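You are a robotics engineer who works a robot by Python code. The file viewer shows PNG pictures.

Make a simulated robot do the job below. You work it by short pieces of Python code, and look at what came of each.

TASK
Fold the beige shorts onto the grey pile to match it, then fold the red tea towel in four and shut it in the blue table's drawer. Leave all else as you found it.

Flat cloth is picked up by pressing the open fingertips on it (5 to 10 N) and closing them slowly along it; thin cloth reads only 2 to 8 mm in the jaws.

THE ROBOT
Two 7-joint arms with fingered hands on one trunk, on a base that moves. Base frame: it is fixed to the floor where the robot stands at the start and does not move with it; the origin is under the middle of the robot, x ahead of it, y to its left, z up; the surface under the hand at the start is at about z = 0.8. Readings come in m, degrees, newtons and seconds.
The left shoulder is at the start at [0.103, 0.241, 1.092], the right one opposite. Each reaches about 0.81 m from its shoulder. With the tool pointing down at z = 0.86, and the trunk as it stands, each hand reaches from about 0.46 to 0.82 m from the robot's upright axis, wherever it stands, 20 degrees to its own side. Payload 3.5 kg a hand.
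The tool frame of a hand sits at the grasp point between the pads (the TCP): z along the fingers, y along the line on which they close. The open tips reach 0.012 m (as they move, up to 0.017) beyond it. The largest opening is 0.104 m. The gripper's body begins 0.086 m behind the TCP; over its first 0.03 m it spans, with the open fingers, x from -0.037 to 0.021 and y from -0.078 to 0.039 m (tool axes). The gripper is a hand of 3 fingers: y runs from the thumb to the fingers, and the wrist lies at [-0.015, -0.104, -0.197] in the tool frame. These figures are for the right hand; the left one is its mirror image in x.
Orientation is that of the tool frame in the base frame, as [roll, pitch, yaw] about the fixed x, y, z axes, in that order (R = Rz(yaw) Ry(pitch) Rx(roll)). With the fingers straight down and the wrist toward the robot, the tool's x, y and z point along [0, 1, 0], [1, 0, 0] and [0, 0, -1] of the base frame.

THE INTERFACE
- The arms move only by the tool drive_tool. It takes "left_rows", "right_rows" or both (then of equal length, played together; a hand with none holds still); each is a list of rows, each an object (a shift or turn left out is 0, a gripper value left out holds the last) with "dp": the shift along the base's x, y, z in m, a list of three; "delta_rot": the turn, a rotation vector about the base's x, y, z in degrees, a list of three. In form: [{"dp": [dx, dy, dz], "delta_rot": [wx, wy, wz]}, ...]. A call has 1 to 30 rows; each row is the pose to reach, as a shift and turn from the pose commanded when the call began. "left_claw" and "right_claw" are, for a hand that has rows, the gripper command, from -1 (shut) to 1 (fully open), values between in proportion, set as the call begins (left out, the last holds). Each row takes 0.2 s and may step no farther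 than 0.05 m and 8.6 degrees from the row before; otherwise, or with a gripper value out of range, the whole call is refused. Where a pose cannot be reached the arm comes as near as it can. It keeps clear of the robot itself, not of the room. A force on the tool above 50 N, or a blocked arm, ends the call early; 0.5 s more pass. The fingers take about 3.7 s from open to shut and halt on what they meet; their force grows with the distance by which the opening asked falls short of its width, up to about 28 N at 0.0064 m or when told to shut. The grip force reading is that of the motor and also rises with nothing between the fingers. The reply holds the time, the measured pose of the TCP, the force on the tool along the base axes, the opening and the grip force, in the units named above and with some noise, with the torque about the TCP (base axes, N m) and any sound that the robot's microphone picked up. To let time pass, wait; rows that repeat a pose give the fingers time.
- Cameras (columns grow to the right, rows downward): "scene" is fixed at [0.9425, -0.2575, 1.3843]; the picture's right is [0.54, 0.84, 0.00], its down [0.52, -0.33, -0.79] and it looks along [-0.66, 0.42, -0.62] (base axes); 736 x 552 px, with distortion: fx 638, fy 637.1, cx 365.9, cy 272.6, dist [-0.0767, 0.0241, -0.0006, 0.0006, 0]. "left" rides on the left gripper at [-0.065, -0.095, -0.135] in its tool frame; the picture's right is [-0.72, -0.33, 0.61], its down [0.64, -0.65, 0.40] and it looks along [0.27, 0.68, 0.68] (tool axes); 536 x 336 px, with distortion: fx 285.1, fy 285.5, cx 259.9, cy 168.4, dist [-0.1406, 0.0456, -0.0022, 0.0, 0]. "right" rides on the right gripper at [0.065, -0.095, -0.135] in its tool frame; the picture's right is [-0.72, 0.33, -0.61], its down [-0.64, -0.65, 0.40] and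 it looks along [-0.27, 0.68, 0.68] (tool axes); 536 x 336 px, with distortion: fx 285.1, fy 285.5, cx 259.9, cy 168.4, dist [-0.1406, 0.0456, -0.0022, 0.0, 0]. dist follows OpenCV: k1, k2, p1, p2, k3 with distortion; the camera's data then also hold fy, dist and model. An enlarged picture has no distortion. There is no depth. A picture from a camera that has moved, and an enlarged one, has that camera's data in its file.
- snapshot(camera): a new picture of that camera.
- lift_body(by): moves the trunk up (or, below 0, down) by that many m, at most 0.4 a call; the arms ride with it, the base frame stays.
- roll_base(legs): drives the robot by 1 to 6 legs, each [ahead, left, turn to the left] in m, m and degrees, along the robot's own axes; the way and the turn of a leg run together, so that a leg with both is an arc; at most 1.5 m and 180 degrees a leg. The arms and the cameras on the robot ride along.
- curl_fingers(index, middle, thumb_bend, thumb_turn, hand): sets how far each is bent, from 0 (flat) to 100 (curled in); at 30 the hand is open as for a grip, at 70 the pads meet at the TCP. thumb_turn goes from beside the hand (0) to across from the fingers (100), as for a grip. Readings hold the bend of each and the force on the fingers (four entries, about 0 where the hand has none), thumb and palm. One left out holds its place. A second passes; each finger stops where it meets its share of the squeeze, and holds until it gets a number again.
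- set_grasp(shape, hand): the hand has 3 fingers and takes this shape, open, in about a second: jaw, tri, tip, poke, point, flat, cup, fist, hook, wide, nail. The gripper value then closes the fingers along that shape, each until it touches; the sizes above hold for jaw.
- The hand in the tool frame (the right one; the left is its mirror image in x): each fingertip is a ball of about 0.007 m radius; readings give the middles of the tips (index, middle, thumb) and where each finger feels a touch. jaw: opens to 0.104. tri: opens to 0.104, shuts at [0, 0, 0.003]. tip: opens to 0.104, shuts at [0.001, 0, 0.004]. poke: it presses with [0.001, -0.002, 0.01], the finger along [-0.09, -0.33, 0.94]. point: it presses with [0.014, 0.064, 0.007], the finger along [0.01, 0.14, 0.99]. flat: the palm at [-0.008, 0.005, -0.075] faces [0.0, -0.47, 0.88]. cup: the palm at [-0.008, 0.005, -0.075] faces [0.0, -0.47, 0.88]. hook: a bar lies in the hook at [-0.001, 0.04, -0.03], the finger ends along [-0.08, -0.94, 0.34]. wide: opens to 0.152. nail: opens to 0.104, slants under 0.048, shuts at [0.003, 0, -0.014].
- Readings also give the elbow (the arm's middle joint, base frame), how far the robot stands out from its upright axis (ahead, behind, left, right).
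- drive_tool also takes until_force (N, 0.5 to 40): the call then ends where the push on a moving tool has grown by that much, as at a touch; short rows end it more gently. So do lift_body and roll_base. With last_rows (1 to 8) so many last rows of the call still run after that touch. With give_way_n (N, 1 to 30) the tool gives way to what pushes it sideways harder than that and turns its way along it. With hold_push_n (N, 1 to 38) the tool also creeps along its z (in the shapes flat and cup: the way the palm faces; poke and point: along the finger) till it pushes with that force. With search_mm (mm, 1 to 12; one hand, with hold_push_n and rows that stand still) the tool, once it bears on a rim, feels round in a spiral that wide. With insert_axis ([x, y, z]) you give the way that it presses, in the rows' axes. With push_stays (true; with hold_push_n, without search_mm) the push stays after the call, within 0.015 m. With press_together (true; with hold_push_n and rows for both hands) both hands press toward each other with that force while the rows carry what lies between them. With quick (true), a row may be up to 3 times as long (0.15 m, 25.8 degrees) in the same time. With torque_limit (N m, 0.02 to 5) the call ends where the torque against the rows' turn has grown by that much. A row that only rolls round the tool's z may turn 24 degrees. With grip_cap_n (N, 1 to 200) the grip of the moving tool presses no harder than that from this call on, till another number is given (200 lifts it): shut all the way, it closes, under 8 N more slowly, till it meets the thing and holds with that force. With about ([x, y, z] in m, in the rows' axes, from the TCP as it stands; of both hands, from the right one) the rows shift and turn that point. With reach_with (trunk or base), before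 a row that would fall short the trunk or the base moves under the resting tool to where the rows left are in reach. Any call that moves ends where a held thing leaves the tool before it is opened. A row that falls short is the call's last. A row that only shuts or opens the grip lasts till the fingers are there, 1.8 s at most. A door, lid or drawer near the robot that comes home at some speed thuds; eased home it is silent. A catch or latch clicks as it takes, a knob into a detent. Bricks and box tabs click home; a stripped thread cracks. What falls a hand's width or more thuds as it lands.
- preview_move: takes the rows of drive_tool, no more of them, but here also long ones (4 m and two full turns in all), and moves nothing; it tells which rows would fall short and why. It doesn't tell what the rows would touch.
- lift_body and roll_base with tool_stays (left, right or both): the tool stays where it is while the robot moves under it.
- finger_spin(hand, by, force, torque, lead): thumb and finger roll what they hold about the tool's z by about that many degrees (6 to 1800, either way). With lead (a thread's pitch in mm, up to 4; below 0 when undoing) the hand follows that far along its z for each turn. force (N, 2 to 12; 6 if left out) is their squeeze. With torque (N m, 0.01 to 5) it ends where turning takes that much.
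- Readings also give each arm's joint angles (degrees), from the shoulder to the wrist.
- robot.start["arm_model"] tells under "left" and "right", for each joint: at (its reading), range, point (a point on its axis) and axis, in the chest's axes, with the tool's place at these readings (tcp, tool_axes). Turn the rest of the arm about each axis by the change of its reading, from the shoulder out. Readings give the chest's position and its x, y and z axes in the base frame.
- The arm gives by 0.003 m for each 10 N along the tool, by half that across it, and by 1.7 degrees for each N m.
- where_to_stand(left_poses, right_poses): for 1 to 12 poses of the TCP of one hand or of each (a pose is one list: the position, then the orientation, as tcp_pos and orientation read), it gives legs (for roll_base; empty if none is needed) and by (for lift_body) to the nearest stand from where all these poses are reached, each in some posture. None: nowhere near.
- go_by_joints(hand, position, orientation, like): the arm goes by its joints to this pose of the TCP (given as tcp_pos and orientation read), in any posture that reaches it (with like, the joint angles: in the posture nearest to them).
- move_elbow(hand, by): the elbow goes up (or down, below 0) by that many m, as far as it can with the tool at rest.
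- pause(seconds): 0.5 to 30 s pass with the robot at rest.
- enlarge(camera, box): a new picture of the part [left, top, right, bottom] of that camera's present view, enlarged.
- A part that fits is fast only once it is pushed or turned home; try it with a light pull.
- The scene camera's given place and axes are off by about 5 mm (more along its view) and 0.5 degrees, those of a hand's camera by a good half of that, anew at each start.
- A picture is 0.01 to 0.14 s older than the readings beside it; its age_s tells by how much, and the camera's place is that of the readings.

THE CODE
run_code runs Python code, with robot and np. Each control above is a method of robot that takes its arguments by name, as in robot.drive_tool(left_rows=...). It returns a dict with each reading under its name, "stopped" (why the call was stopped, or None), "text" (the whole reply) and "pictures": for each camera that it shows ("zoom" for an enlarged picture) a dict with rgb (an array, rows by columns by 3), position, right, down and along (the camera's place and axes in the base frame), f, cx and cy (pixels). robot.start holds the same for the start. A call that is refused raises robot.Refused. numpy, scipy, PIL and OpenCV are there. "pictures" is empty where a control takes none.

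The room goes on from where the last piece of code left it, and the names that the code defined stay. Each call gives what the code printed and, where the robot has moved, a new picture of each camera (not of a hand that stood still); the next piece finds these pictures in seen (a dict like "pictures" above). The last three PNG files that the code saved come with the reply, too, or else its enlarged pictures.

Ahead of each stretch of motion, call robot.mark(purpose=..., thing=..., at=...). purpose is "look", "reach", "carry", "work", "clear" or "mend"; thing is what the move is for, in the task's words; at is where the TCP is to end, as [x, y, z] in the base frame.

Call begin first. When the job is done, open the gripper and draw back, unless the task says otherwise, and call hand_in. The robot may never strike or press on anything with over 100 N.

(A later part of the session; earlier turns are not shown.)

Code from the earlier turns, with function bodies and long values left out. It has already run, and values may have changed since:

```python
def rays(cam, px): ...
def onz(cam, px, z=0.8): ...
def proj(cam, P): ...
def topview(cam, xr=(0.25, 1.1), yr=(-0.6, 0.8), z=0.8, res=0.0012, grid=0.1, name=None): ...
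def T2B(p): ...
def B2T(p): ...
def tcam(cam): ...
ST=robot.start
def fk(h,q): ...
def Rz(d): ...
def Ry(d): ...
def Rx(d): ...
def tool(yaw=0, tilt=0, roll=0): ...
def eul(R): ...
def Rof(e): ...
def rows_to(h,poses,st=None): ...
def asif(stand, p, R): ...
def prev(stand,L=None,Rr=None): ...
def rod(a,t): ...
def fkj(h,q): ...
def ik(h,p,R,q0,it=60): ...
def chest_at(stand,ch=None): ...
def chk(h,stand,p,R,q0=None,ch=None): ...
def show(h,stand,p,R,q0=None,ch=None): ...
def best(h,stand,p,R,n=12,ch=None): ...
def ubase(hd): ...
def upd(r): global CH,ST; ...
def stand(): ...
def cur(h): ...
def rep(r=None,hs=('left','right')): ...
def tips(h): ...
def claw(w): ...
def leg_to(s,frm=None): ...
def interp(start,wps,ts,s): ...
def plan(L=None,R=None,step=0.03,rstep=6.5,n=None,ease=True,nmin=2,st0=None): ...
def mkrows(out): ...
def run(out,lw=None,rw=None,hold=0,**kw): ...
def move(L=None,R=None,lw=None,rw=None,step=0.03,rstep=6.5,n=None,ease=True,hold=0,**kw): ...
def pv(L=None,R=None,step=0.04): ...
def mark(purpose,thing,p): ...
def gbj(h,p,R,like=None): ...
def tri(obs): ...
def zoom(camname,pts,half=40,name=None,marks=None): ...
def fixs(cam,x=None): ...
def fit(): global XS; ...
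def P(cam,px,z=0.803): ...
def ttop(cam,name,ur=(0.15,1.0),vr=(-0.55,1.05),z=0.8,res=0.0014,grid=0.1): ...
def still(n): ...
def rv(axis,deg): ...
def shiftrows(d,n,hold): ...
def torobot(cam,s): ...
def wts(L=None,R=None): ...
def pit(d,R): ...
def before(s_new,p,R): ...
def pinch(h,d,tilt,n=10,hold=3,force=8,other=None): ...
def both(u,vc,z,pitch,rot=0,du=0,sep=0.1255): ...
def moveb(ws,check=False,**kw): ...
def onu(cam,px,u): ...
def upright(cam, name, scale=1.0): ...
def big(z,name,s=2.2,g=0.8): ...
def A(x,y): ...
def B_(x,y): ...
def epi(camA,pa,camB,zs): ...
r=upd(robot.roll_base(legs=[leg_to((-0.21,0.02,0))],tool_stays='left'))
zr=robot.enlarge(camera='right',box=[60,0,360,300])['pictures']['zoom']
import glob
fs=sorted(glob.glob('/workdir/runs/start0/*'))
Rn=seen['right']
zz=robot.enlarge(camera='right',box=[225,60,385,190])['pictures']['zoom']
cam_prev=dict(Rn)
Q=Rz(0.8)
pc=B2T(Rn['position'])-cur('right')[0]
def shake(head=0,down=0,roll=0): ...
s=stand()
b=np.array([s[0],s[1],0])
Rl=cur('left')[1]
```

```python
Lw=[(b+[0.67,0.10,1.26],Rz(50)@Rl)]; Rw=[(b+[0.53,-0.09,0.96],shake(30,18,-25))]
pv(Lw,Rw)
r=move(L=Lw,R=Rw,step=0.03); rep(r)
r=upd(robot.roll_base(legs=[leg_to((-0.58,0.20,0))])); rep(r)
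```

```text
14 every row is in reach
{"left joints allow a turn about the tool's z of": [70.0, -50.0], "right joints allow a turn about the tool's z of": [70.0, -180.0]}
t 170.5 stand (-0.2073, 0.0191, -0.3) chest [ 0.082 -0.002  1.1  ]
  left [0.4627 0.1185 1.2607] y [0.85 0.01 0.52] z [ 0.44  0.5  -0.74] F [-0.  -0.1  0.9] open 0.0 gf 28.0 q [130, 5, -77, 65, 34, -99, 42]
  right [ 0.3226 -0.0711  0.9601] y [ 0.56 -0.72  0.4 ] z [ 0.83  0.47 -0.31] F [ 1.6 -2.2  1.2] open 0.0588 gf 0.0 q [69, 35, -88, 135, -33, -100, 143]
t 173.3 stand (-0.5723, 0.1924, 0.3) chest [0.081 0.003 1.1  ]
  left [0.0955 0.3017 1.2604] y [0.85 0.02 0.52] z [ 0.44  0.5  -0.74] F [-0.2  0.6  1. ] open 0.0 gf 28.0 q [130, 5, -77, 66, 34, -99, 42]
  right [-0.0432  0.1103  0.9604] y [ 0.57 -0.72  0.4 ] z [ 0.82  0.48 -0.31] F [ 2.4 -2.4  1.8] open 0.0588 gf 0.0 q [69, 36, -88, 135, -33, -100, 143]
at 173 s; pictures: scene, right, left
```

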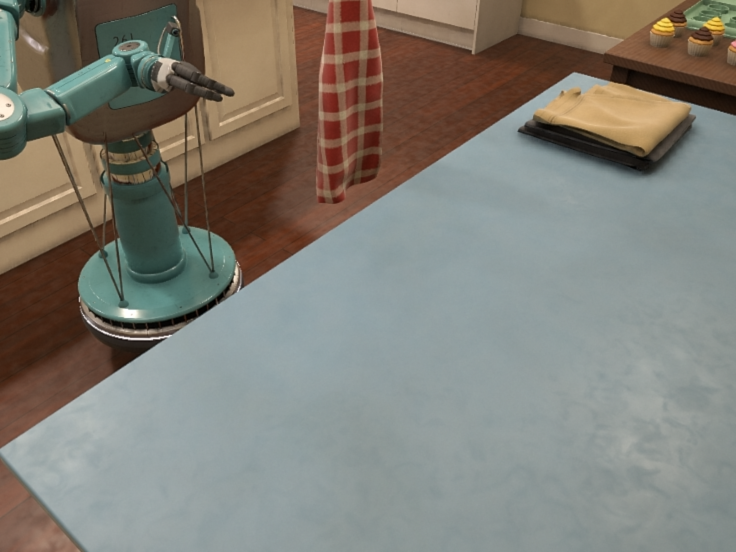

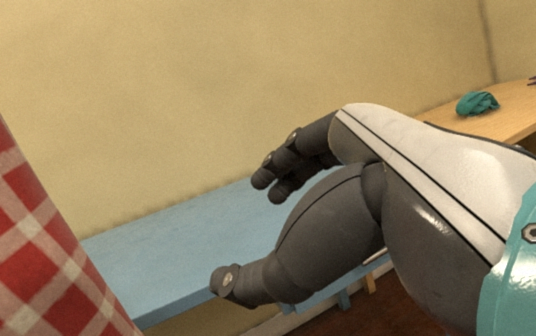

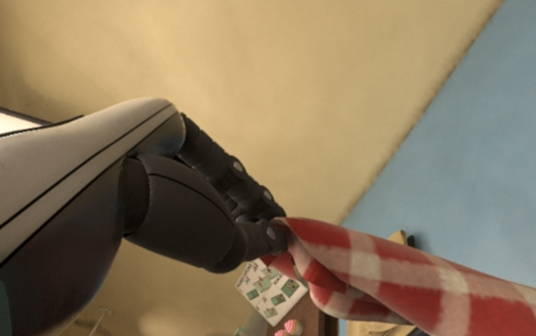

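```python
z1=robot.enlarge(camera='scene',box=[260,0,460,215])['pictures']['zoom']; big(z1,'a.png',1.4)
zd=robot.enlarge(camera='right',box=[250,225,420,336])['pictures']['zoom']; big(zd,'b.png',1.6)
S8={c:robot.snapshot(camera=c)['pictures'][c] for c in ('scene','left','right')}
upright(S8['right'],'c.png',1.3)
print(B2T(S8['right']['position']),B2T(S8['right']['along']),B2T(S8['left']['position']))
```

```text
[-0.2052  0.1463  1.0204] [ 0.9388 -0.3016 -0.1666] [-0.0273  0.1775  1.2839]
at 179 s; pictures: a.png, b.png, c.png
```

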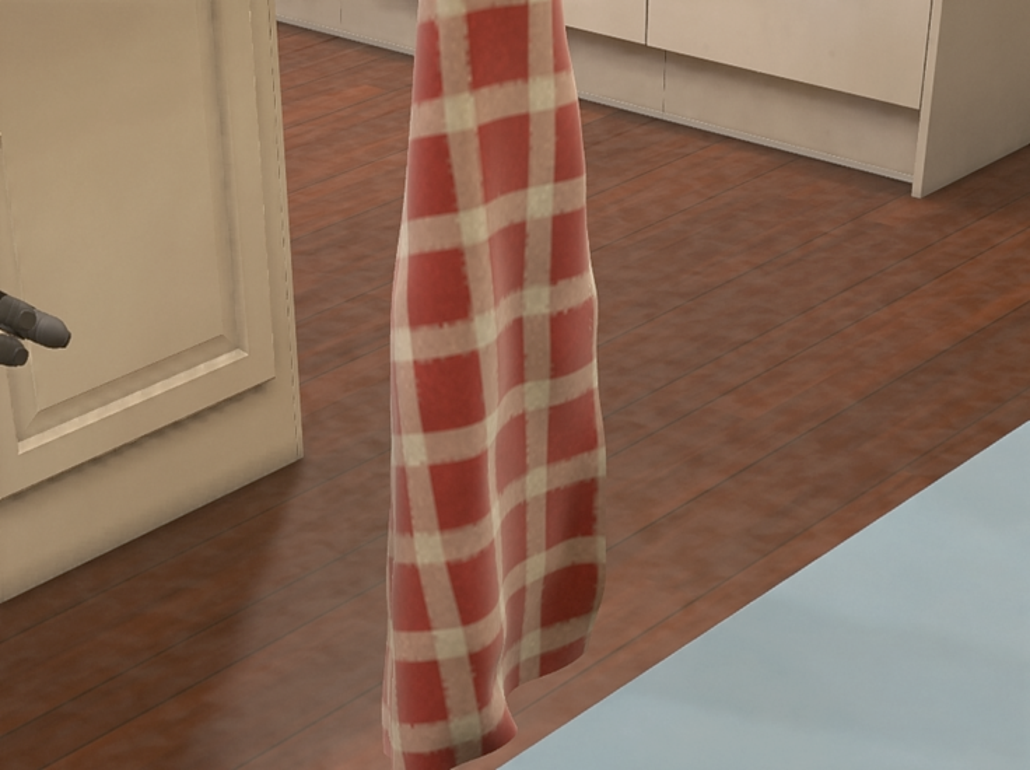

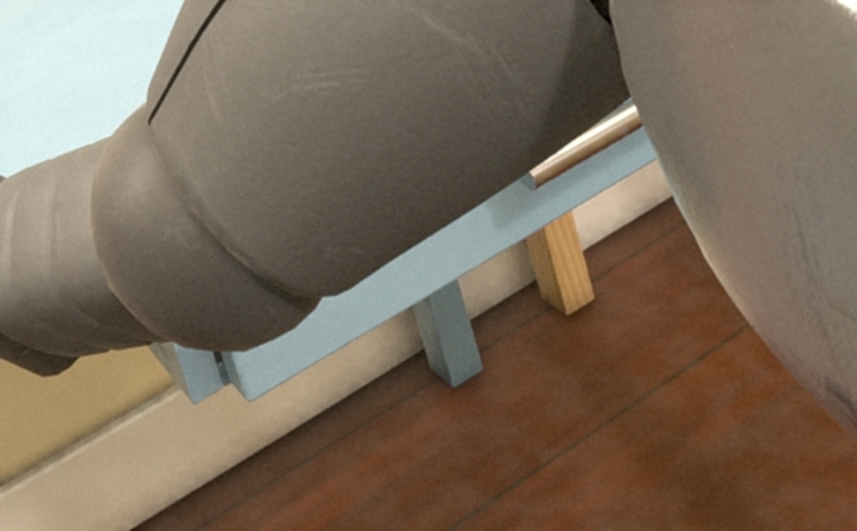

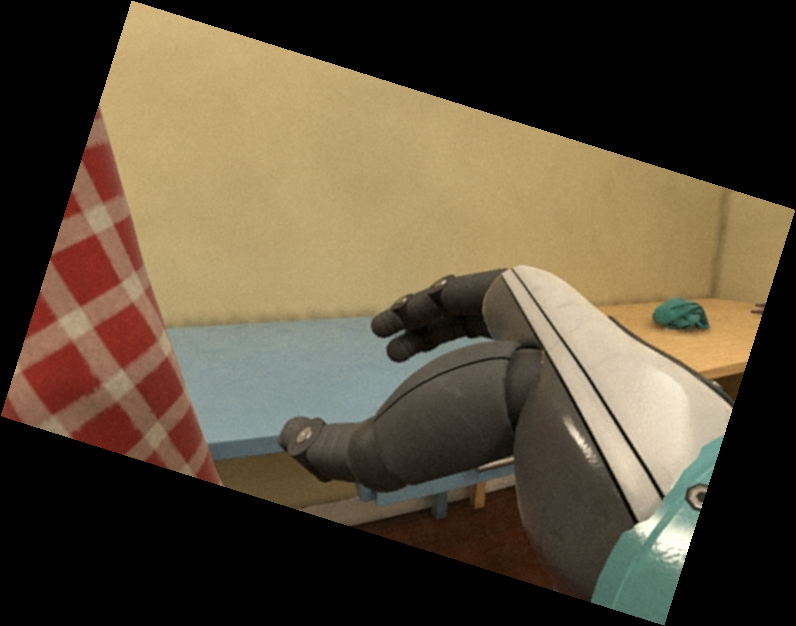

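```python
s=stand(); b=np.array([s[0],s[1],0])
Rw=[(b+[0.545,0.055,0.97],shake(42,15,-20))]
pv(None,Rw)
r=move(R=Rw,step=0.03); rep(r)
S9=robot.snapshot(camera='right')['pictures']['right']; upright(S9,'c.png',1.6)
```

```text
6 every row is in reach
{"right joints allow a turn about the tool's z of": [100.0, -360.0]}
t 183.2 stand (-0.5728, 0.1926, 0.3) chest [0.081 0.003 1.1  ]
  left [0.0955 0.3014 1.2601] y [0.85 0.02 0.52] z [ 0.44  0.5  -0.74] F [-0.2  0.3  1. ] open 0.0 gf 27.7 q [130, 5, -77, 66, 34, -99, 42]
  right [-0.0271  0.2473  0.9702] y [ 0.69 -0.64  0.33] z [ 0.72  0.65 -0.26] F [ 2.  -2.3  1.7] open 0.0588 gf 0.1 q [68, 15, -84, 119, -31, -91, 143]
at 183 s; pictures: scene, right, c.png
```

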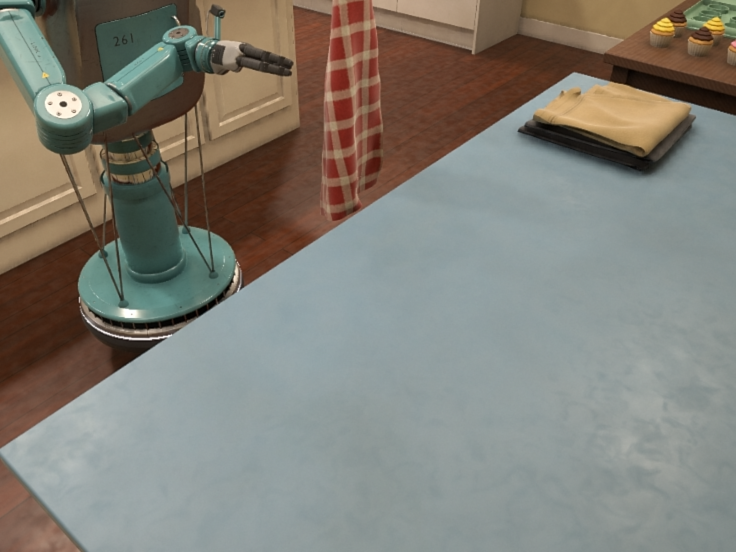

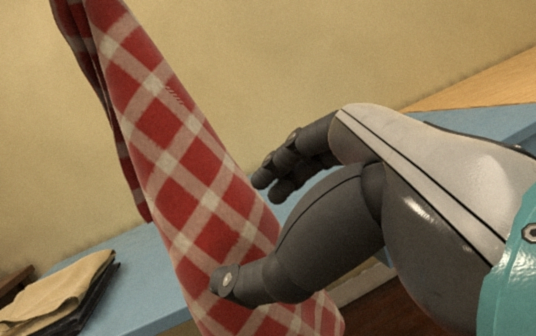

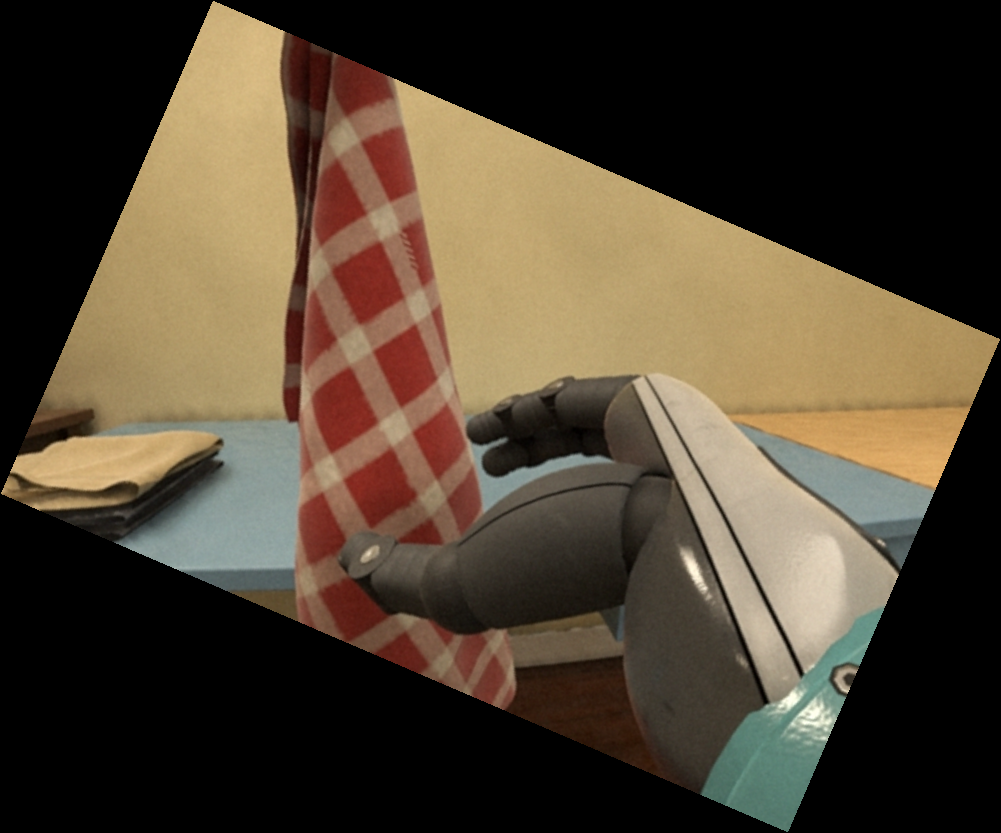

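```python
z1=robot.enlarge(camera='scene',box=[300,130,420,240])['pictures']['zoom']; big(z1,'a.png',1.2)
f=robot.snapshot(camera='scene')['pictures']['scene']
for u in (0.04,0.08,0.12): print(u,onu(f,[[336,221],[360,206],[378,182]],u))
for p,R in [(b+[0.56,-0.02,0.72],shake(35,25,-15)),(b+[0.66,0.06,0.67],shake(35,25,-15)),(b+[0.66,0.06,0.67],shake(20,25,-15)),(b+[0.66,0.06,0.67],shake(55,25,-15))]:
    show('right',s,p,R,ST['right_joint angles'])
```

```text
0.04 [[0.04   0.2957 0.633 ]
 [0.04   0.3749 0.6324]
 [0.04   0.4374 0.6655]]
0.08 [[0.08   0.2525 0.6721]
 [0.08   0.3277 0.6715]
 [0.08   0.3869 0.7029]]
0.12 [[0.12   0.2094 0.7112]
 [0.12   0.2804 0.7106]
 [0.12   0.3364 0.7403]]
r (-0.5723, 0.1924, 0.3) [-0.01  0.17  0.72] err 0.000 mg 28 [ 18.   6. -46.  91. -67. -48. 144.] elb [-0.43 -0.06  0.8 ] wr [-0.23  0.14  0.77]
r (-0.5723, 0.1924, 0.3) [0.09 0.25 0.67] err 0.027 mg 0 [ 45. -16. -52.  30. -83. -45. 172.] elb [-0.31  0.06  0.87] wr [-0.13  0.22  0.72]
r (-0.5723, 0.1924, 0.3) [0.09 0.25 0.67] err 0.142 mg 0 [ 55. -23. -60.   2. -69. -59. 172.] elb [-0.28  0.1   0.91] wr [-0.11  0.19  0.71]
r (-0.5723, 0.1924, 0.3) [0.09 0.25 0.67] err 0.046 mg 0 [ 45.  -3. -55.  43. -90. -24. 172.] elb [-0.3  -0.    0.85] wr [-0.1   0.15  0.72]
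at 183 s; pictures: a.png
```

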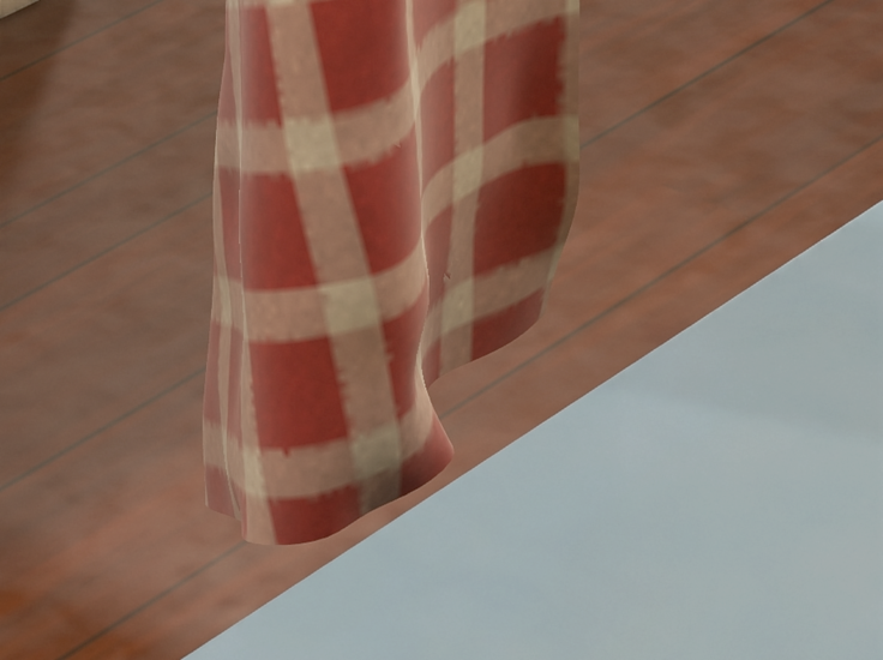

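```python
mark('reach','red tea towel',(0.04,0.27,0.79))
Lw=[(b+[0.64,0.10,1.39],Rz(45)@pit(60,tool(-40,2)))]; Rw=[(b+[0.51,-0.01,0.81],shake(38,22,-20))]
pv(Lw,Rw)
r=move(L=Lw,R=Rw,step=0.022); rep(r)
S9=robot.snapshot(camera='right')['pictures']['right']; upright(S9,'c.png',1.6)
```

```text
7 every row is in reach
{"left joints allow a turn about the tool's z of": [60.0, -50.0], "right joints allow a turn about the tool's z of": [110.0, -180.0]}
t 185.9 stand (-0.5727, 0.1926, 0.3) chest [0.081 0.003 1.1  ]
  left [0.067  0.2923 1.3905] y [ 0.7  -0.2   0.68] z [ 0.64  0.6  -0.48] F [-0.9  0.8  0.9] open 0.0 gf 28.2 q [141, 4, -79, 64, 29, -92, 30]
  right [-0.0625  0.1815  0.8097] y [ 0.68 -0.66  0.32] z [ 0.73  0.57 -0.37] F [ 1.6 -2.2  2.7] open 0.0588 gf 0.0 q [55, 25, -96, 113, -44, -89, 156]
at 186 s; pictures: scene, right, left, c.png
```

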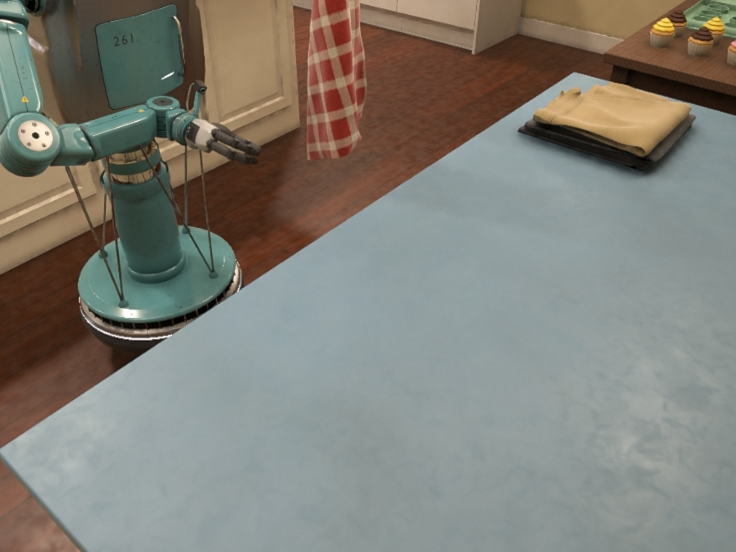

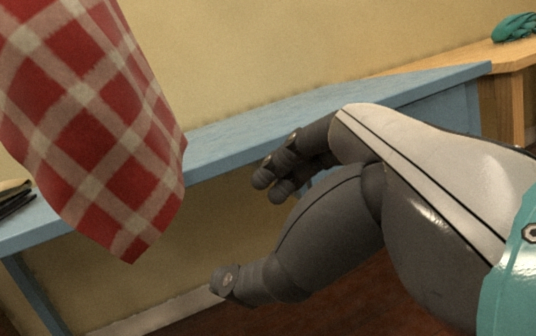

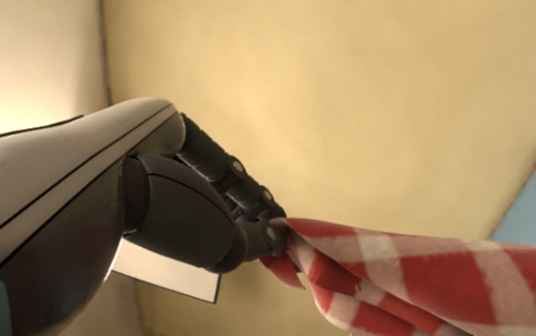

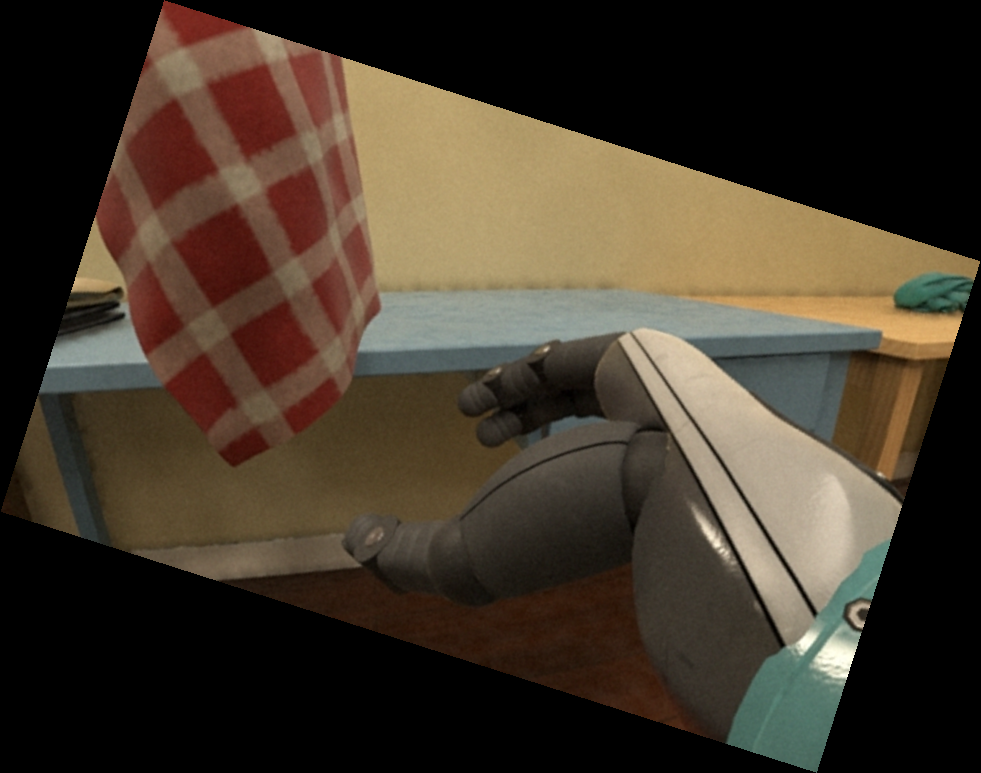

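```python
z1=robot.enlarge(camera='scene',box=[280,80,400,170])['pictures']['zoom']; big(z1,'a.png',1.2)
f=robot.snapshot(camera='scene')['pictures']['scene']; S9=robot.snapshot(camera='right')['pictures']['right']
zr=robot.enlarge(camera='right',box=[20,110,220,290])['pictures']['zoom']; big(zr,'b.png',1.7)
print(tri([(fixs(f),(307,159)),(S9,(131,264))]))
for head in (50,65,80):
  for down,roll in ((0,-20),(0,-40),(15,-30)):
    R=shake(head,down,roll); print(head,down,roll,'y',np.round(R[:,1],2),end=' ')
    show('right',s,(0.03,0.29,0.79),R,ST['right_joint angles'])
```

```text
(array([-0.0053,  0.2709,  0.7839]), [0.0082, 0.0082])
50 0 -20 y [ 0.72 -0.6   0.34] r (-0.5723, 0.1924, 0.3) [0.03 0.29 0.79] err 0.078 mg 0 [ 43.   1. -70.  63. -90. -52. 172.] elb [-0.31 -0.02  0.84] wr [-0.17  0.2   0.74]
50 0 -40 y [ 0.59 -0.49  0.64] r (-0.5723, 0.1924, 0.3) [0.03 0.29 0.79] err 0.084 mg 0 [ 53.   0. -89.  51. -91. -65. 172.] elb [-0.28 -0.02  0.86] wr [-0.15  0.18  0.71]
50 15 -30 y [ 0.75 -0.46  0.48] r (-0.5723, 0.1924, 0.3) [0.03 0.29 0.79] err 0.000 mg 11 [ 37.   3. -59.  75. -82. -38. 161.] elb [-0.33 -0.03  0.83] wr [-0.17  0.18  0.78]
65 0 -20 y [ 0.85 -0.4   0.34] r (-0.5723, 0.1924, 0.3) [0.03 0.29 0.79] err 0.139 mg 0 [ 53.  10. -83.  64. -90. -45. 172.] elb [-0.27 -0.07  0.87] wr [-0.13  0.14  0.74]
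65 0 -40 y [ 0.69 -0.32  0.64] r (-0.5723, 0.1924, 0.3) [0.03 0.29 0.79] err 0.148 mg 0 [  62.    5. -103.   51.  -91.  -63.  172.] elb [-0.25 -0.04  0.89] wr [-0.12  0.13  0.72]
65 15 -30 y [ 0.84 -0.25  0.48] r (-0.5723, 0.1924, 0.3) [0.03 0.29 0.79] err 0.028 mg 0 [ 44.  10. -64.  74. -90. -24. 172.] elb [-0.3  -0.07  0.84] wr [-0.13  0.14  0.78]
80 0 -20 y [ 0.93 -0.16  0.34] r (-0.5723, 0.1924, 0.3) [0.03 0.29 0.79] err 0.235 mg 0 [  70.   12. -108.   59.  -91.  -49.  172.] elb [-0.22 -0.08  0.93] wr [-0.09  0.1   0.76]
80 0 -40 y [ 0.75 -0.13  0.64] r (-0.5723, 0.1924, 0.3) [0.03 0.29 0.79] err 0.230 mg 0 [  72.    4. -121.   43.  -92.  -67.  172.] elb [-0.22 -0.04  0.93] wr [-0.07  0.09  0.73]
80 15 -30 y [ 0.88 -0.02  0.48] r (-0.5723, 0.1924, 0.3) [0.03 0.29 0.79] err 0.164 mg 0 [  72.   16. -104.   67.  -90.  -37.  172.] elb [-0.22 -0.1   0.94] wr [-0.08  0.09  0.79]
at 188 s; pictures: a.png, b.png
```

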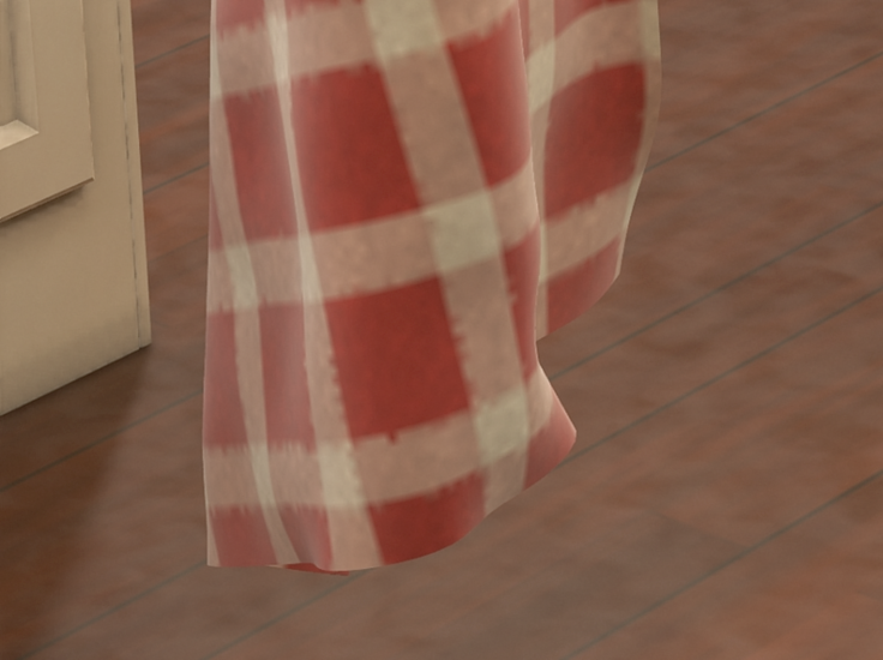

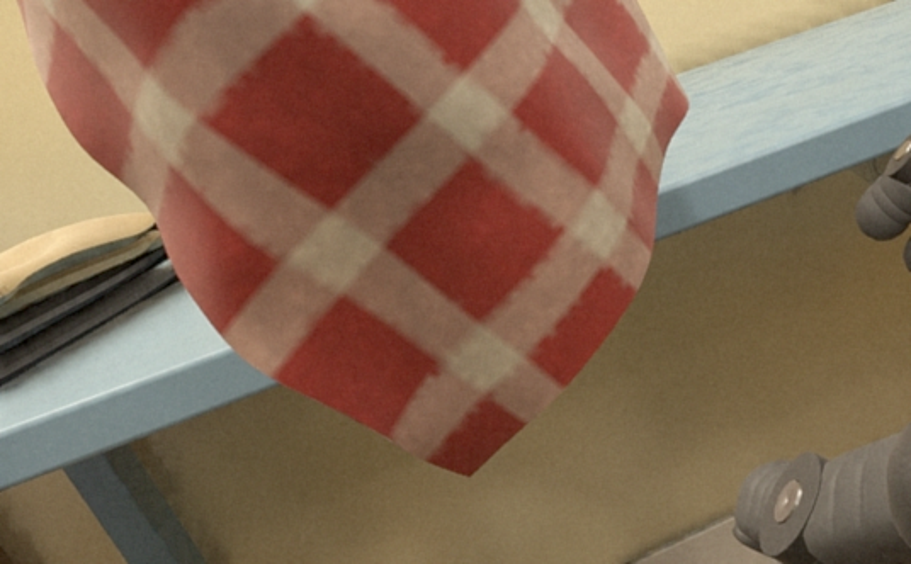

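```python
def Z(x,y): return (fixs(z1),(x/1.2,y/1.2))
def Rr_(x,y): return (zr,(x/1.7,y/1.7))
print('tip',tri([Z(347,574),Rr_(470,477)]))
print('x1',tri([Z(265,475),Rr_(485,362)]), tri([Z(335,470),Rr_(485,362)]))
print('x2',tri([Z(335,472),Rr_(600,228)]), tri([Z(265,475),Rr_(600,228)]), tri([Z(502,428),Rr_(600,228)]))
print('x3',tri([Z(502,428),Rr_(637,130)]))
print('e1',tri([Z(290,562),Rr_(545,407)]),'e2',tri([Z(358,568),Rr_(643,268)]),'e3',tri([Z(577,432),Rr_(688,103)]))
print('x4',tri([Z(243,268),Rr_(462,115)]),tri([Z(312,268),Rr_(462,115)]))
print(tips('right'))
```

```text
tip (array([0.0211, 0.2943, 0.7775]), [0.0004, 0.0004])
x1 (array([0.0115, 0.2736, 0.8123]), [0.0002, 0.0002]) (array([0.0272, 0.2815, 0.8111]), [0.0046, 0.0046])
x2 (array([0.0607, 0.2437, 0.8325]), [0.0082, 0.0082]) (array([0.0436, 0.2385, 0.8326]), [0.0036, 0.0036]) (array([0.0972, 0.2575, 0.8367]), [0.023, 0.023])
x3 (array([0.125 , 0.23  , 0.8602]), [0.0184, 0.0184])
e1 (array([0.0226, 0.269 , 0.79  ]), [0.0016, 0.0016]) e2 (array([0.072 , 0.2378, 0.8109]), [0.0087, 0.0087]) e3 (array([0.1579, 0.2124, 0.8674]), [0.0277, 0.0277])
x4 (array([0.0237, 0.256 , 0.8792]), [0.0023, 0.0023]) (array([0.0422, 0.2614, 0.8804]), [0.0045, 0.0045])
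[[-0.0343  0.1618  0.8252]
 [-0.0354  0.1538  0.8108]
 [-0.086   0.2085  0.7958]]
at 188 s; pictures: none, as the robot has not moved
```

```python
RH=shake(25,5,-8)
Lw=[(b+[0.66,0.02,1.42],Rz(-5)@pit(60,tool(-40,2)))]; Rw=[(b+[0.53,-0.01,0.80],RH)]
show('left',s,*Lw[0],ST['left_joint angles']); show('right',s,*Rw[0],ST['right_joint angles']); show('right',s,b+[0.63,0.055,0.825],RH,ST['right_joint angles'])
pv(Lw,Rw); pv(None,Rw+[(b+[0.63,0.055,0.825],RH)])
```

```text
l (-0.5723, 0.1924, 0.3) [0.09 0.21 1.42] err 0.000 mg 34 [130.  11. -54.  64.  54. -55.  -4.] elb [-0.21  0.47  1.25] wr [-0.11  0.31  1.45]
r (-0.5723, 0.1924, 0.3) [-0.04  0.18  0.8 ] err 0.000 mg 6 [ 17.   3. -54.  94. -84. -66. 166.] elb [-0.43 -0.04  0.8 ] wr [-0.27  0.19  0.79]
r (-0.5723, 0.1924, 0.3) [0.06 0.25 0.82] err 0.000 mg 2 [ 37. -11. -54.  68. -77. -65. 170.] elb [-0.34  0.03  0.84] wr [-0.17  0.26  0.81]
10 every row is in reach
10 every row is in reach
at 188 s; pictures: scene
```

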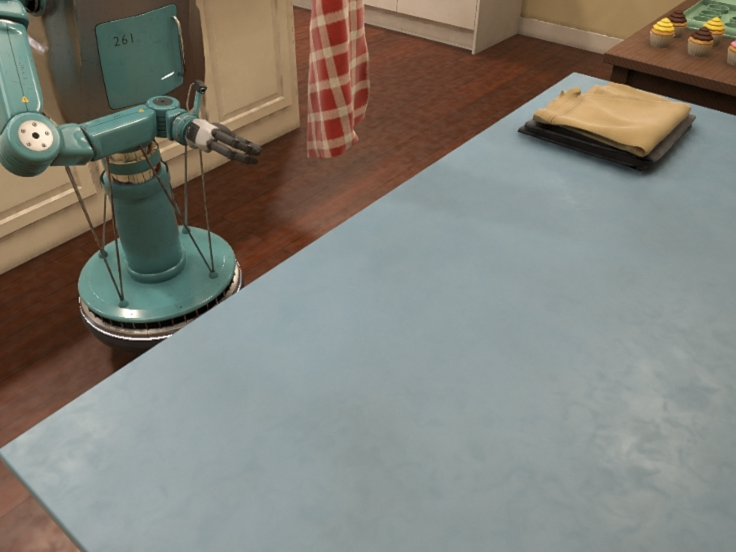

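```python
RH=shake(25,10,-10)
Lw=[(b+[0.66,0.02,1.475],Rz(-5)@pit(62,tool(-40,2)))]; Rw=[(b+[0.52,-0.01,0.855],RH)]
r=move(L=Lw,R=Rw,step=0.02,rstep=5); rep(r)
f=robot.snapshot(camera='scene')['pictures']['scene']; S9=robot.snapshot(camera='right')['pictures']['right']
z1=robot.enlarge(camera='scene',box=[255,60,385,160])['pictures']['zoom']; big(z1,'a.png',1.2)
zr=robot.enlarge(camera='right',box=[60,60,330,320])['pictures']['zoom']; big(zr,'b.png',2)
```

```text
{"left joints allow a turn about the tool's z of": [10.0, -80.0], "right joints allow a turn about the tool's z of": [70.0, -350.0]}
t 190.6 stand (-0.5727, 0.1926, 0.3) chest [0.081 0.003 1.101]
  left [0.0884 0.2128 1.4745] y [ 0.26 -0.67  0.69] z [ 0.89 -0.1  -0.44] F [-1.7  1.6  1.5] open 0.0 gf 28.0 q [139, 6, -57, 47, 63, -51, -13]
  right [-0.0522  0.1828  0.8548] y [ 0.45 -0.88  0.17] z [ 0.89  0.42 -0.18] F [ 2.8 -2.4  1.7] open 0.0588 gf 0.0 q [40, 13, -77, 108, -59, -93, 155]
at 192 s; pictures: scene, right, left, a.png, b.png
```

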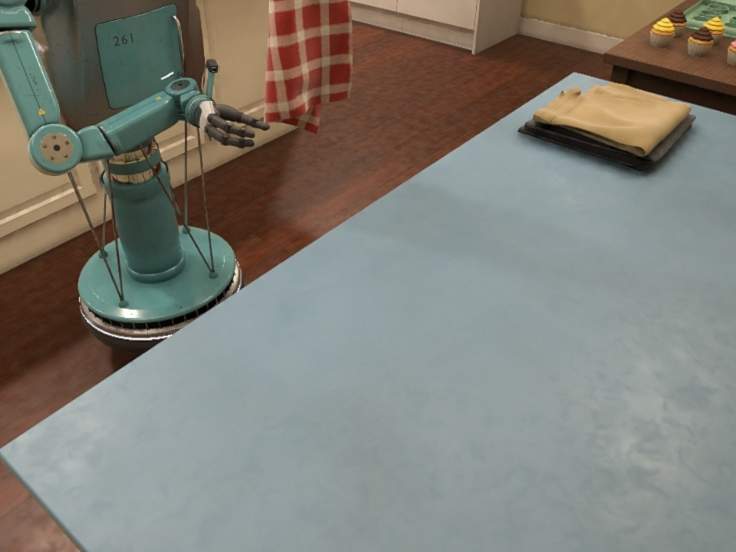

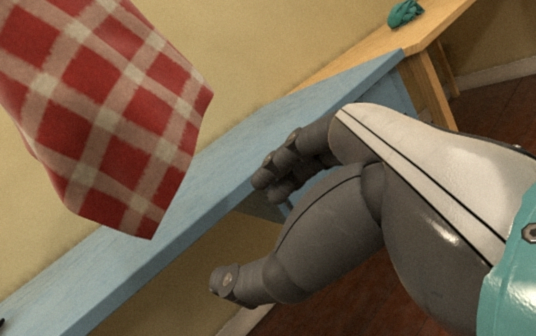

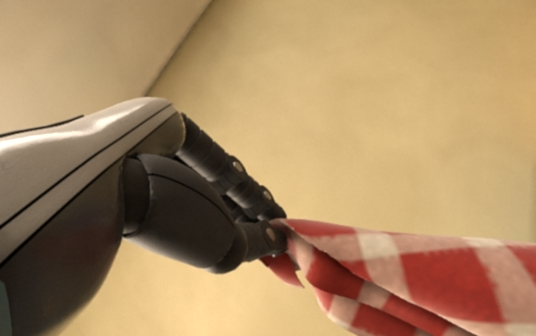

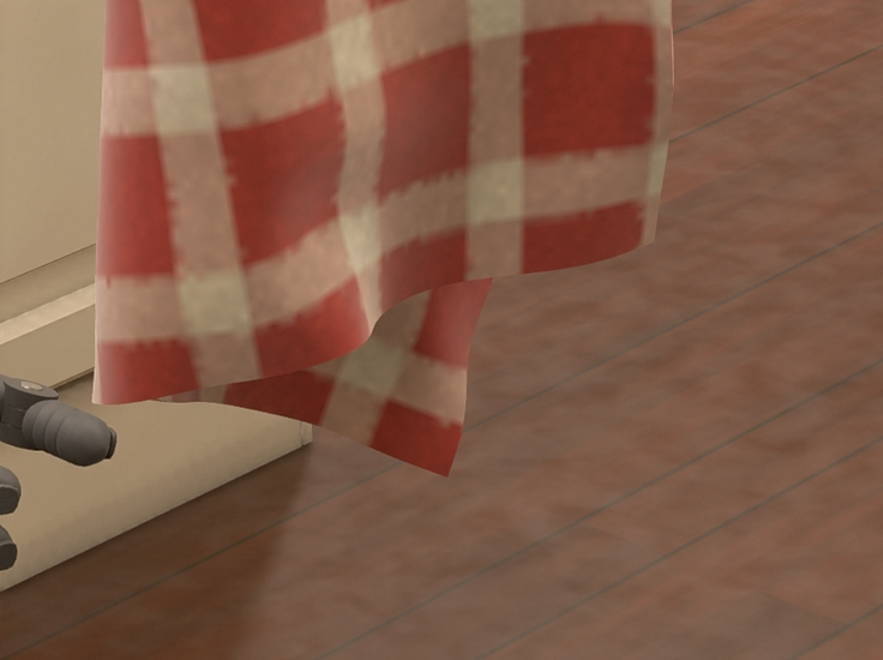

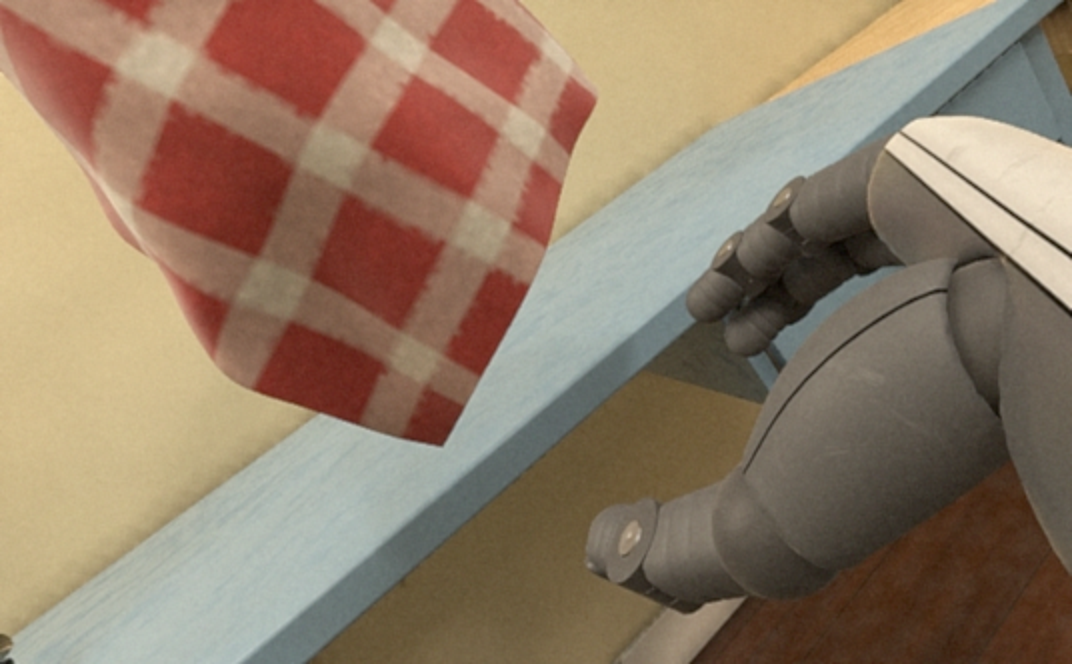

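```python
def Rr_(x,y): return (zr,(x/2,y/2))
for nm,a,c in [('tip',(447,476),(443,446)),('x1',(370,367),(413,360)),('short',(347,435),(472,390)),('long',(465,408),(385,432)),('short2',(195,402),(540,265))]:
    print(nm,tri([Z(*a),Rr_(*c)]))
import time
for i in range(3):
    a=robot.snapshot(camera='right')['pictures']['right']['rgb'].astype(int)
    m=(a[:,:,0]-a[:,:,1]>45)&(a[:,:,0]-a[:,:,2]>50); m[:,230:]=0; m[270:]=0
    ys,xs=np.nonzero(m); k=np.argmax(ys+0.3*xs); print(xs[k],ys[k]); time.sleep(0.4)
```

```text
tip (array([0.0565, 0.2407, 0.8632]), [0.0026, 0.0026])
x1 (array([0.0409, 0.2287, 0.8966]), [0.0017, 0.0017])
short (array([0.0371, 0.221 , 0.877 ]), [0.0025, 0.0025])
long (array([0.0552, 0.2513, 0.8803]), [0.0019, 0.0019])
short2 (array([0.0232, 0.178 , 0.899 ]), [0.0015, 0.0015])
150 236
149 236
140 234
at 192 s; pictures: none, as the robot has not moved
```

```python
G=np.array([0.047,0.234,0.884])
for head,down,roll in [(35,3,-3),(35,6,-6),(30,3,-3),(35,10,0),(35,0,-15),(25,0,0)]:
    R=shake(head,down,roll); print(head,down,roll,end=' '); show('right',s,G,R,ST['right_joint angles']); pv(None,[(G-0.04*R[:,2]-[0,0,0.02],R),(G,R)])
def tipnow():
    f=robot.snapshot(camera='scene')['pictures']['scene']; c=robot.snapshot(camera='right')['pictures']['right']
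    a=c['rgb'].astype(int); m=(a[:,:,0]-a[:,:,1]>45)&(a[:,:,0]-a[:,:,2]>50); m[:,230:]=0; m[270:]=0
    ys,xs=np.nonzero(m); k=np.argmax(ys+0.3*xs); pr=(xs[k]+1,ys[k]+2)
    a=f['rgb'].astype(int); m=(a[:,:,0]>110)&(a[:,:,0]-a[:,:,1]>65); m[:,:280]=0; m[:,345:]=0; m[145:]=0
    ys,xs=np.nonzero(m); k=np.argmax(ys); ps=(xs[k],ys[k]+1)
    return pr,ps,tri([(fixs(f),ps),(c,pr)])
for i in range(4): print(tipnow()); time.sleep(0.3)
```

```text
35 3 -3 r (-0.5723, 0.1924, 0.3) [0.05 0.23 0.88] err 0.000 mg 16 [ 29.  -7. -43.  91. -68. -50. 152.] elb [-0.37  0.01  0.82] wr [-0.17  0.21  0.87]
6 every row is in reach
35 6 -6 r (-0.5723, 0.1924, 0.3) [0.05 0.23 0.88] err 0.000 mg 17 [ 30.  -6. -44.  92. -65. -52. 147.] elb [-0.36  0.01  0.82] wr [-0.17  0.2   0.88]
5 every row is in reach
30 3 -3 r (-0.5723, 0.1924, 0.3) [0.05 0.23 0.88] err 0.000 mg 15 [ 32.  -8. -47.  88. -70. -58. 156.] elb [-0.36  0.02  0.82] wr [-0.18  0.22  0.87]
5 every row is in reach
35 10 0 r (-0.5723, 0.1924, 0.3) [0.05 0.23 0.88] err 0.000 mg 16 [ 31.  -7. -44.  95. -55. -58. 140.] elb [-0.36  0.01  0.82] wr [-0.17  0.21  0.9 ]
5 every row is in reach
35 0 -15 r (-0.5723, 0.1924, 0.3) [0.05 0.23 0.88] err 0.000 mg 10 [ 33.  -2. -50.  86. -79. -52. 162.] elb [-0.35 -0.01  0.82] wr [-0.17  0.2   0.84]
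6 every row is in reach
25 0 0 r (-0.5723, 0.1924, 0.3) [0.05 0.23 0.88] err 0.000 mg 8 [ 34. -10. -49.  83. -74. -65. 164.] elb [-0.35  0.03  0.83] wr [-0.18  0.25  0.87]
6 every row is in reach
((np.int64(151), np.int64(238)), (np.int64(299), np.int64(114)), (array([0.0021, 0.2382, 0.8805]), [0.0062, 0.0062]))
((np.int64(151), np.int64(238)), (np.int64(299), np.int64(114)), (array([0.0021, 0.2382, 0.8805]), [0.0062, 0.0062]))
((np.int64(151), np.int64(238)), (np.int64(300), np.int64(114)), (array([0.004 , 0.2386, 0.8805]), [0.0067, 0.0067]))
((np.int64(143), np.int64(236)), (np.int64(300), np.int64(114)), (array([0.0049, 0.2401, 0.8828]), [0.0038, 0.0038]))
at 192 s; pictures: scene
```

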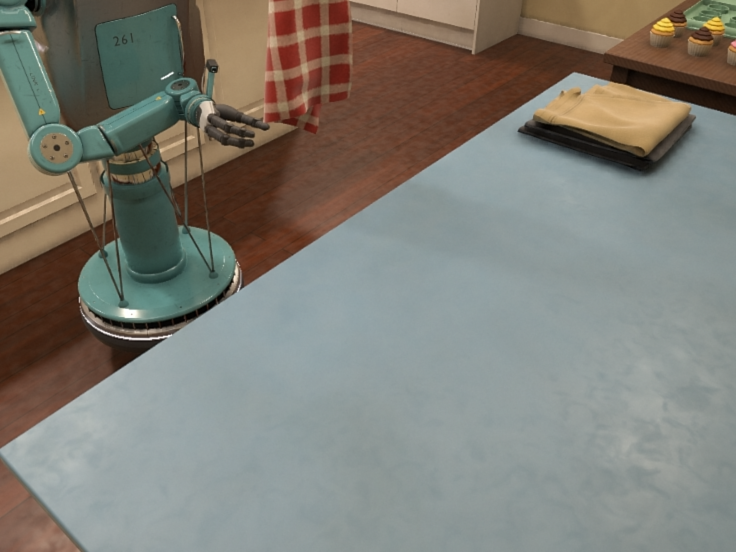

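```python
RH=shake(35,5,-2); G=np.array([0.046,0.233,0.884])
mark('reach','red tea towel',G)
r=move(R=[((0.005,0.212,0.845),shake(32,6,-4)),((0.04,0.231,0.855),RH),(G-[0,0,0.006],RH)],rw=0.04,step=0.016); rep(r,['right']); print(tips('right'))
z1=robot.enlarge(camera='scene',box=[255,70,365,160])['pictures']['zoom']; big(z1,'a.png',1.2)
zr=robot.enlarge(camera='right',box=[130,110,370,310])['pictures']['zoom']; big(zr,'b.png',2)
```

```text
{"right joints allow a turn about the tool's z of": [90.0, -360.0]}
t 194.4 stand (-0.5727, 0.1926, 0.3) chest [0.081 0.003 1.101]
  right [0.0467 0.2326 0.8784] y [ 0.57 -0.82  0.04] z [ 0.82  0.57 -0.09] F [ 2.4 -2.5  1.5] open 0.0403 gf 0.1 q [50, 7, -69, 92, -48, -74, 166]
[[0.0647 0.2143 0.8849]
 [0.0644 0.2122 0.8692]
 [0.0329 0.2575 0.8772]]
at 195 s; pictures: scene, right, a.png, b.png
```

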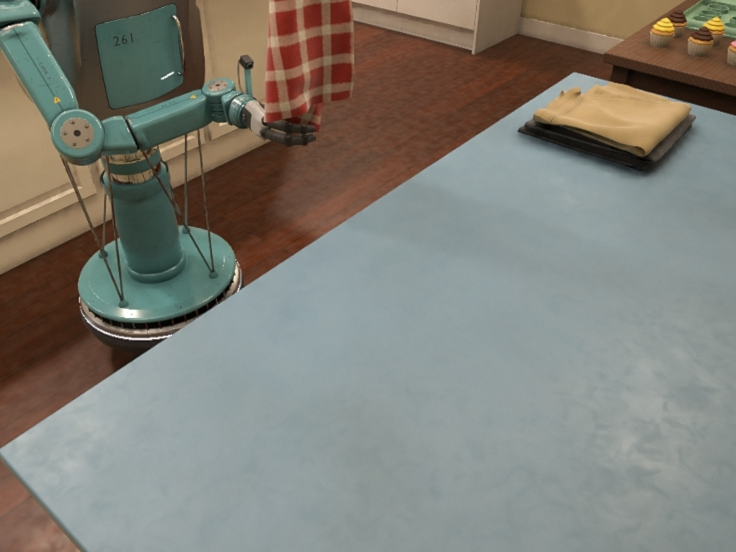

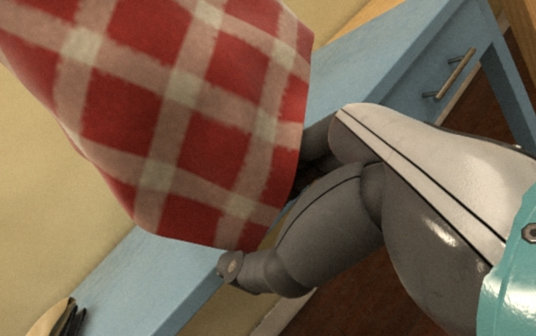

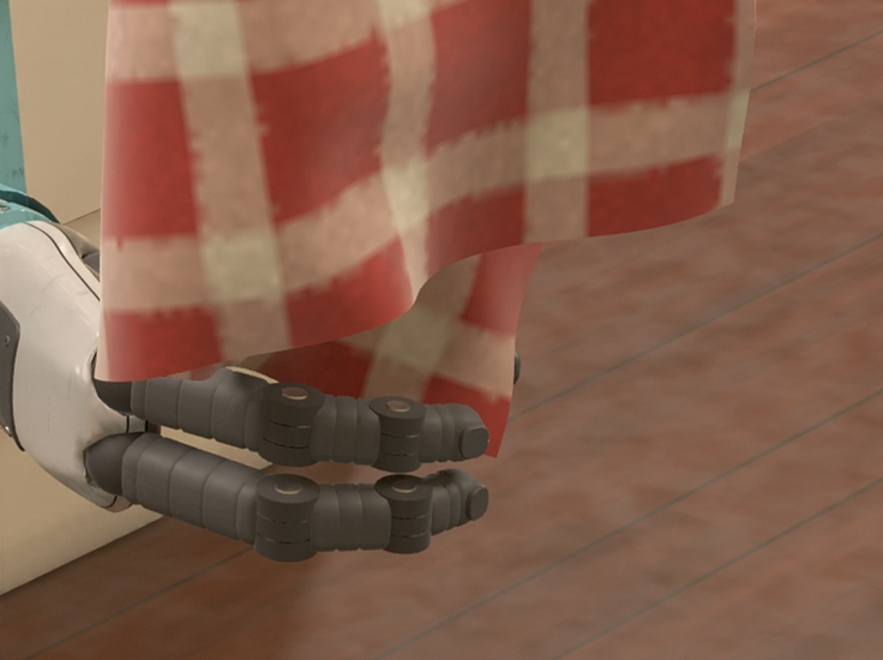

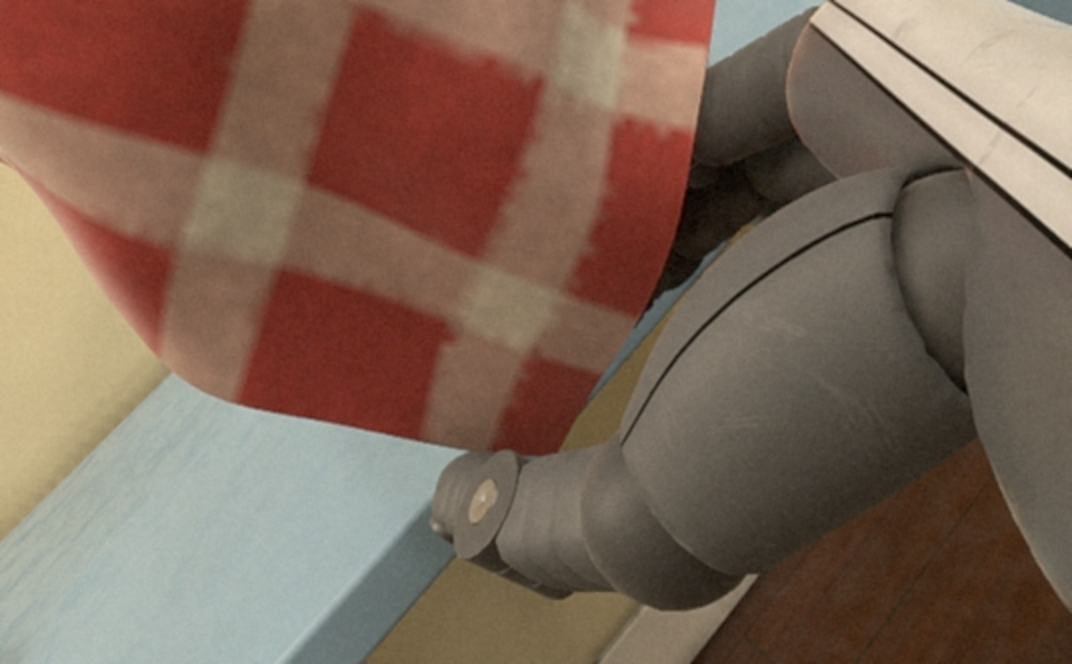

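```python
S10=robot.snapshot(camera='right')['pictures']['right']
zh=robot.enlarge(camera='right',box=[370,10,520,130])['pictures']['zoom']
tp=tri([Z(497,457),Rr_(560,458)]); x1=tri([Z(420,338),Rr_(508,305)]); print(tp,x1)
p,R=cur('right'); print((tp[0]-p)@R,(x1[0]-p)@R)
g=tp[0]+0.58*(x1[0]-tp[0])-0.003*R[:,2]; print(g-p)
if np.linalg.norm(g-p)<0.02:
    r=run({'right':[((p+g)/2,RH)]+[(g,RH)]*9},rw=0); rep(r,['right']); print(tips('right'))
    z2=robot.enlarge(camera='scene',box=[255,70,365,160])['pictures']['zoom']
```

```text
(array([0.0487, 0.2428, 0.8622]), [0.0004, 0.0004]) (array([0.0371, 0.2291, 0.8964]), [0.0005, 0.0005])
[-0.0151 -0.0079  0.0089] [ 0.0171 -0.002  -0.0114]
[-0.0072  0.0006  0.0039]
{'left_mean force': [-2.46, 0.91, 1.44], 'right_mean force': [3.16, -1.25, 1.87], "right joints allow a turn about the tool's z of": [90.0, -360.0]}
t 197.7 stand (-0.5727, 0.1926, 0.3) chest [0.082 0.003 1.1  ]
  right [0.039  0.2333 0.8816] y [ 0.58 -0.82  0.03] z [ 0.82  0.57 -0.08] F [ 3.  -2.2  2.7] open 0.0 gf 28.2 q [50, 7, -70, 94, -48, -75, 165]
[[0.0452 0.2329 0.8875]
 [0.0422 0.235  0.8694]
 [0.0367 0.2435 0.8806]]
at 198 s; pictures: scene, right, 304_zoom.png, 306_zoom.png
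```

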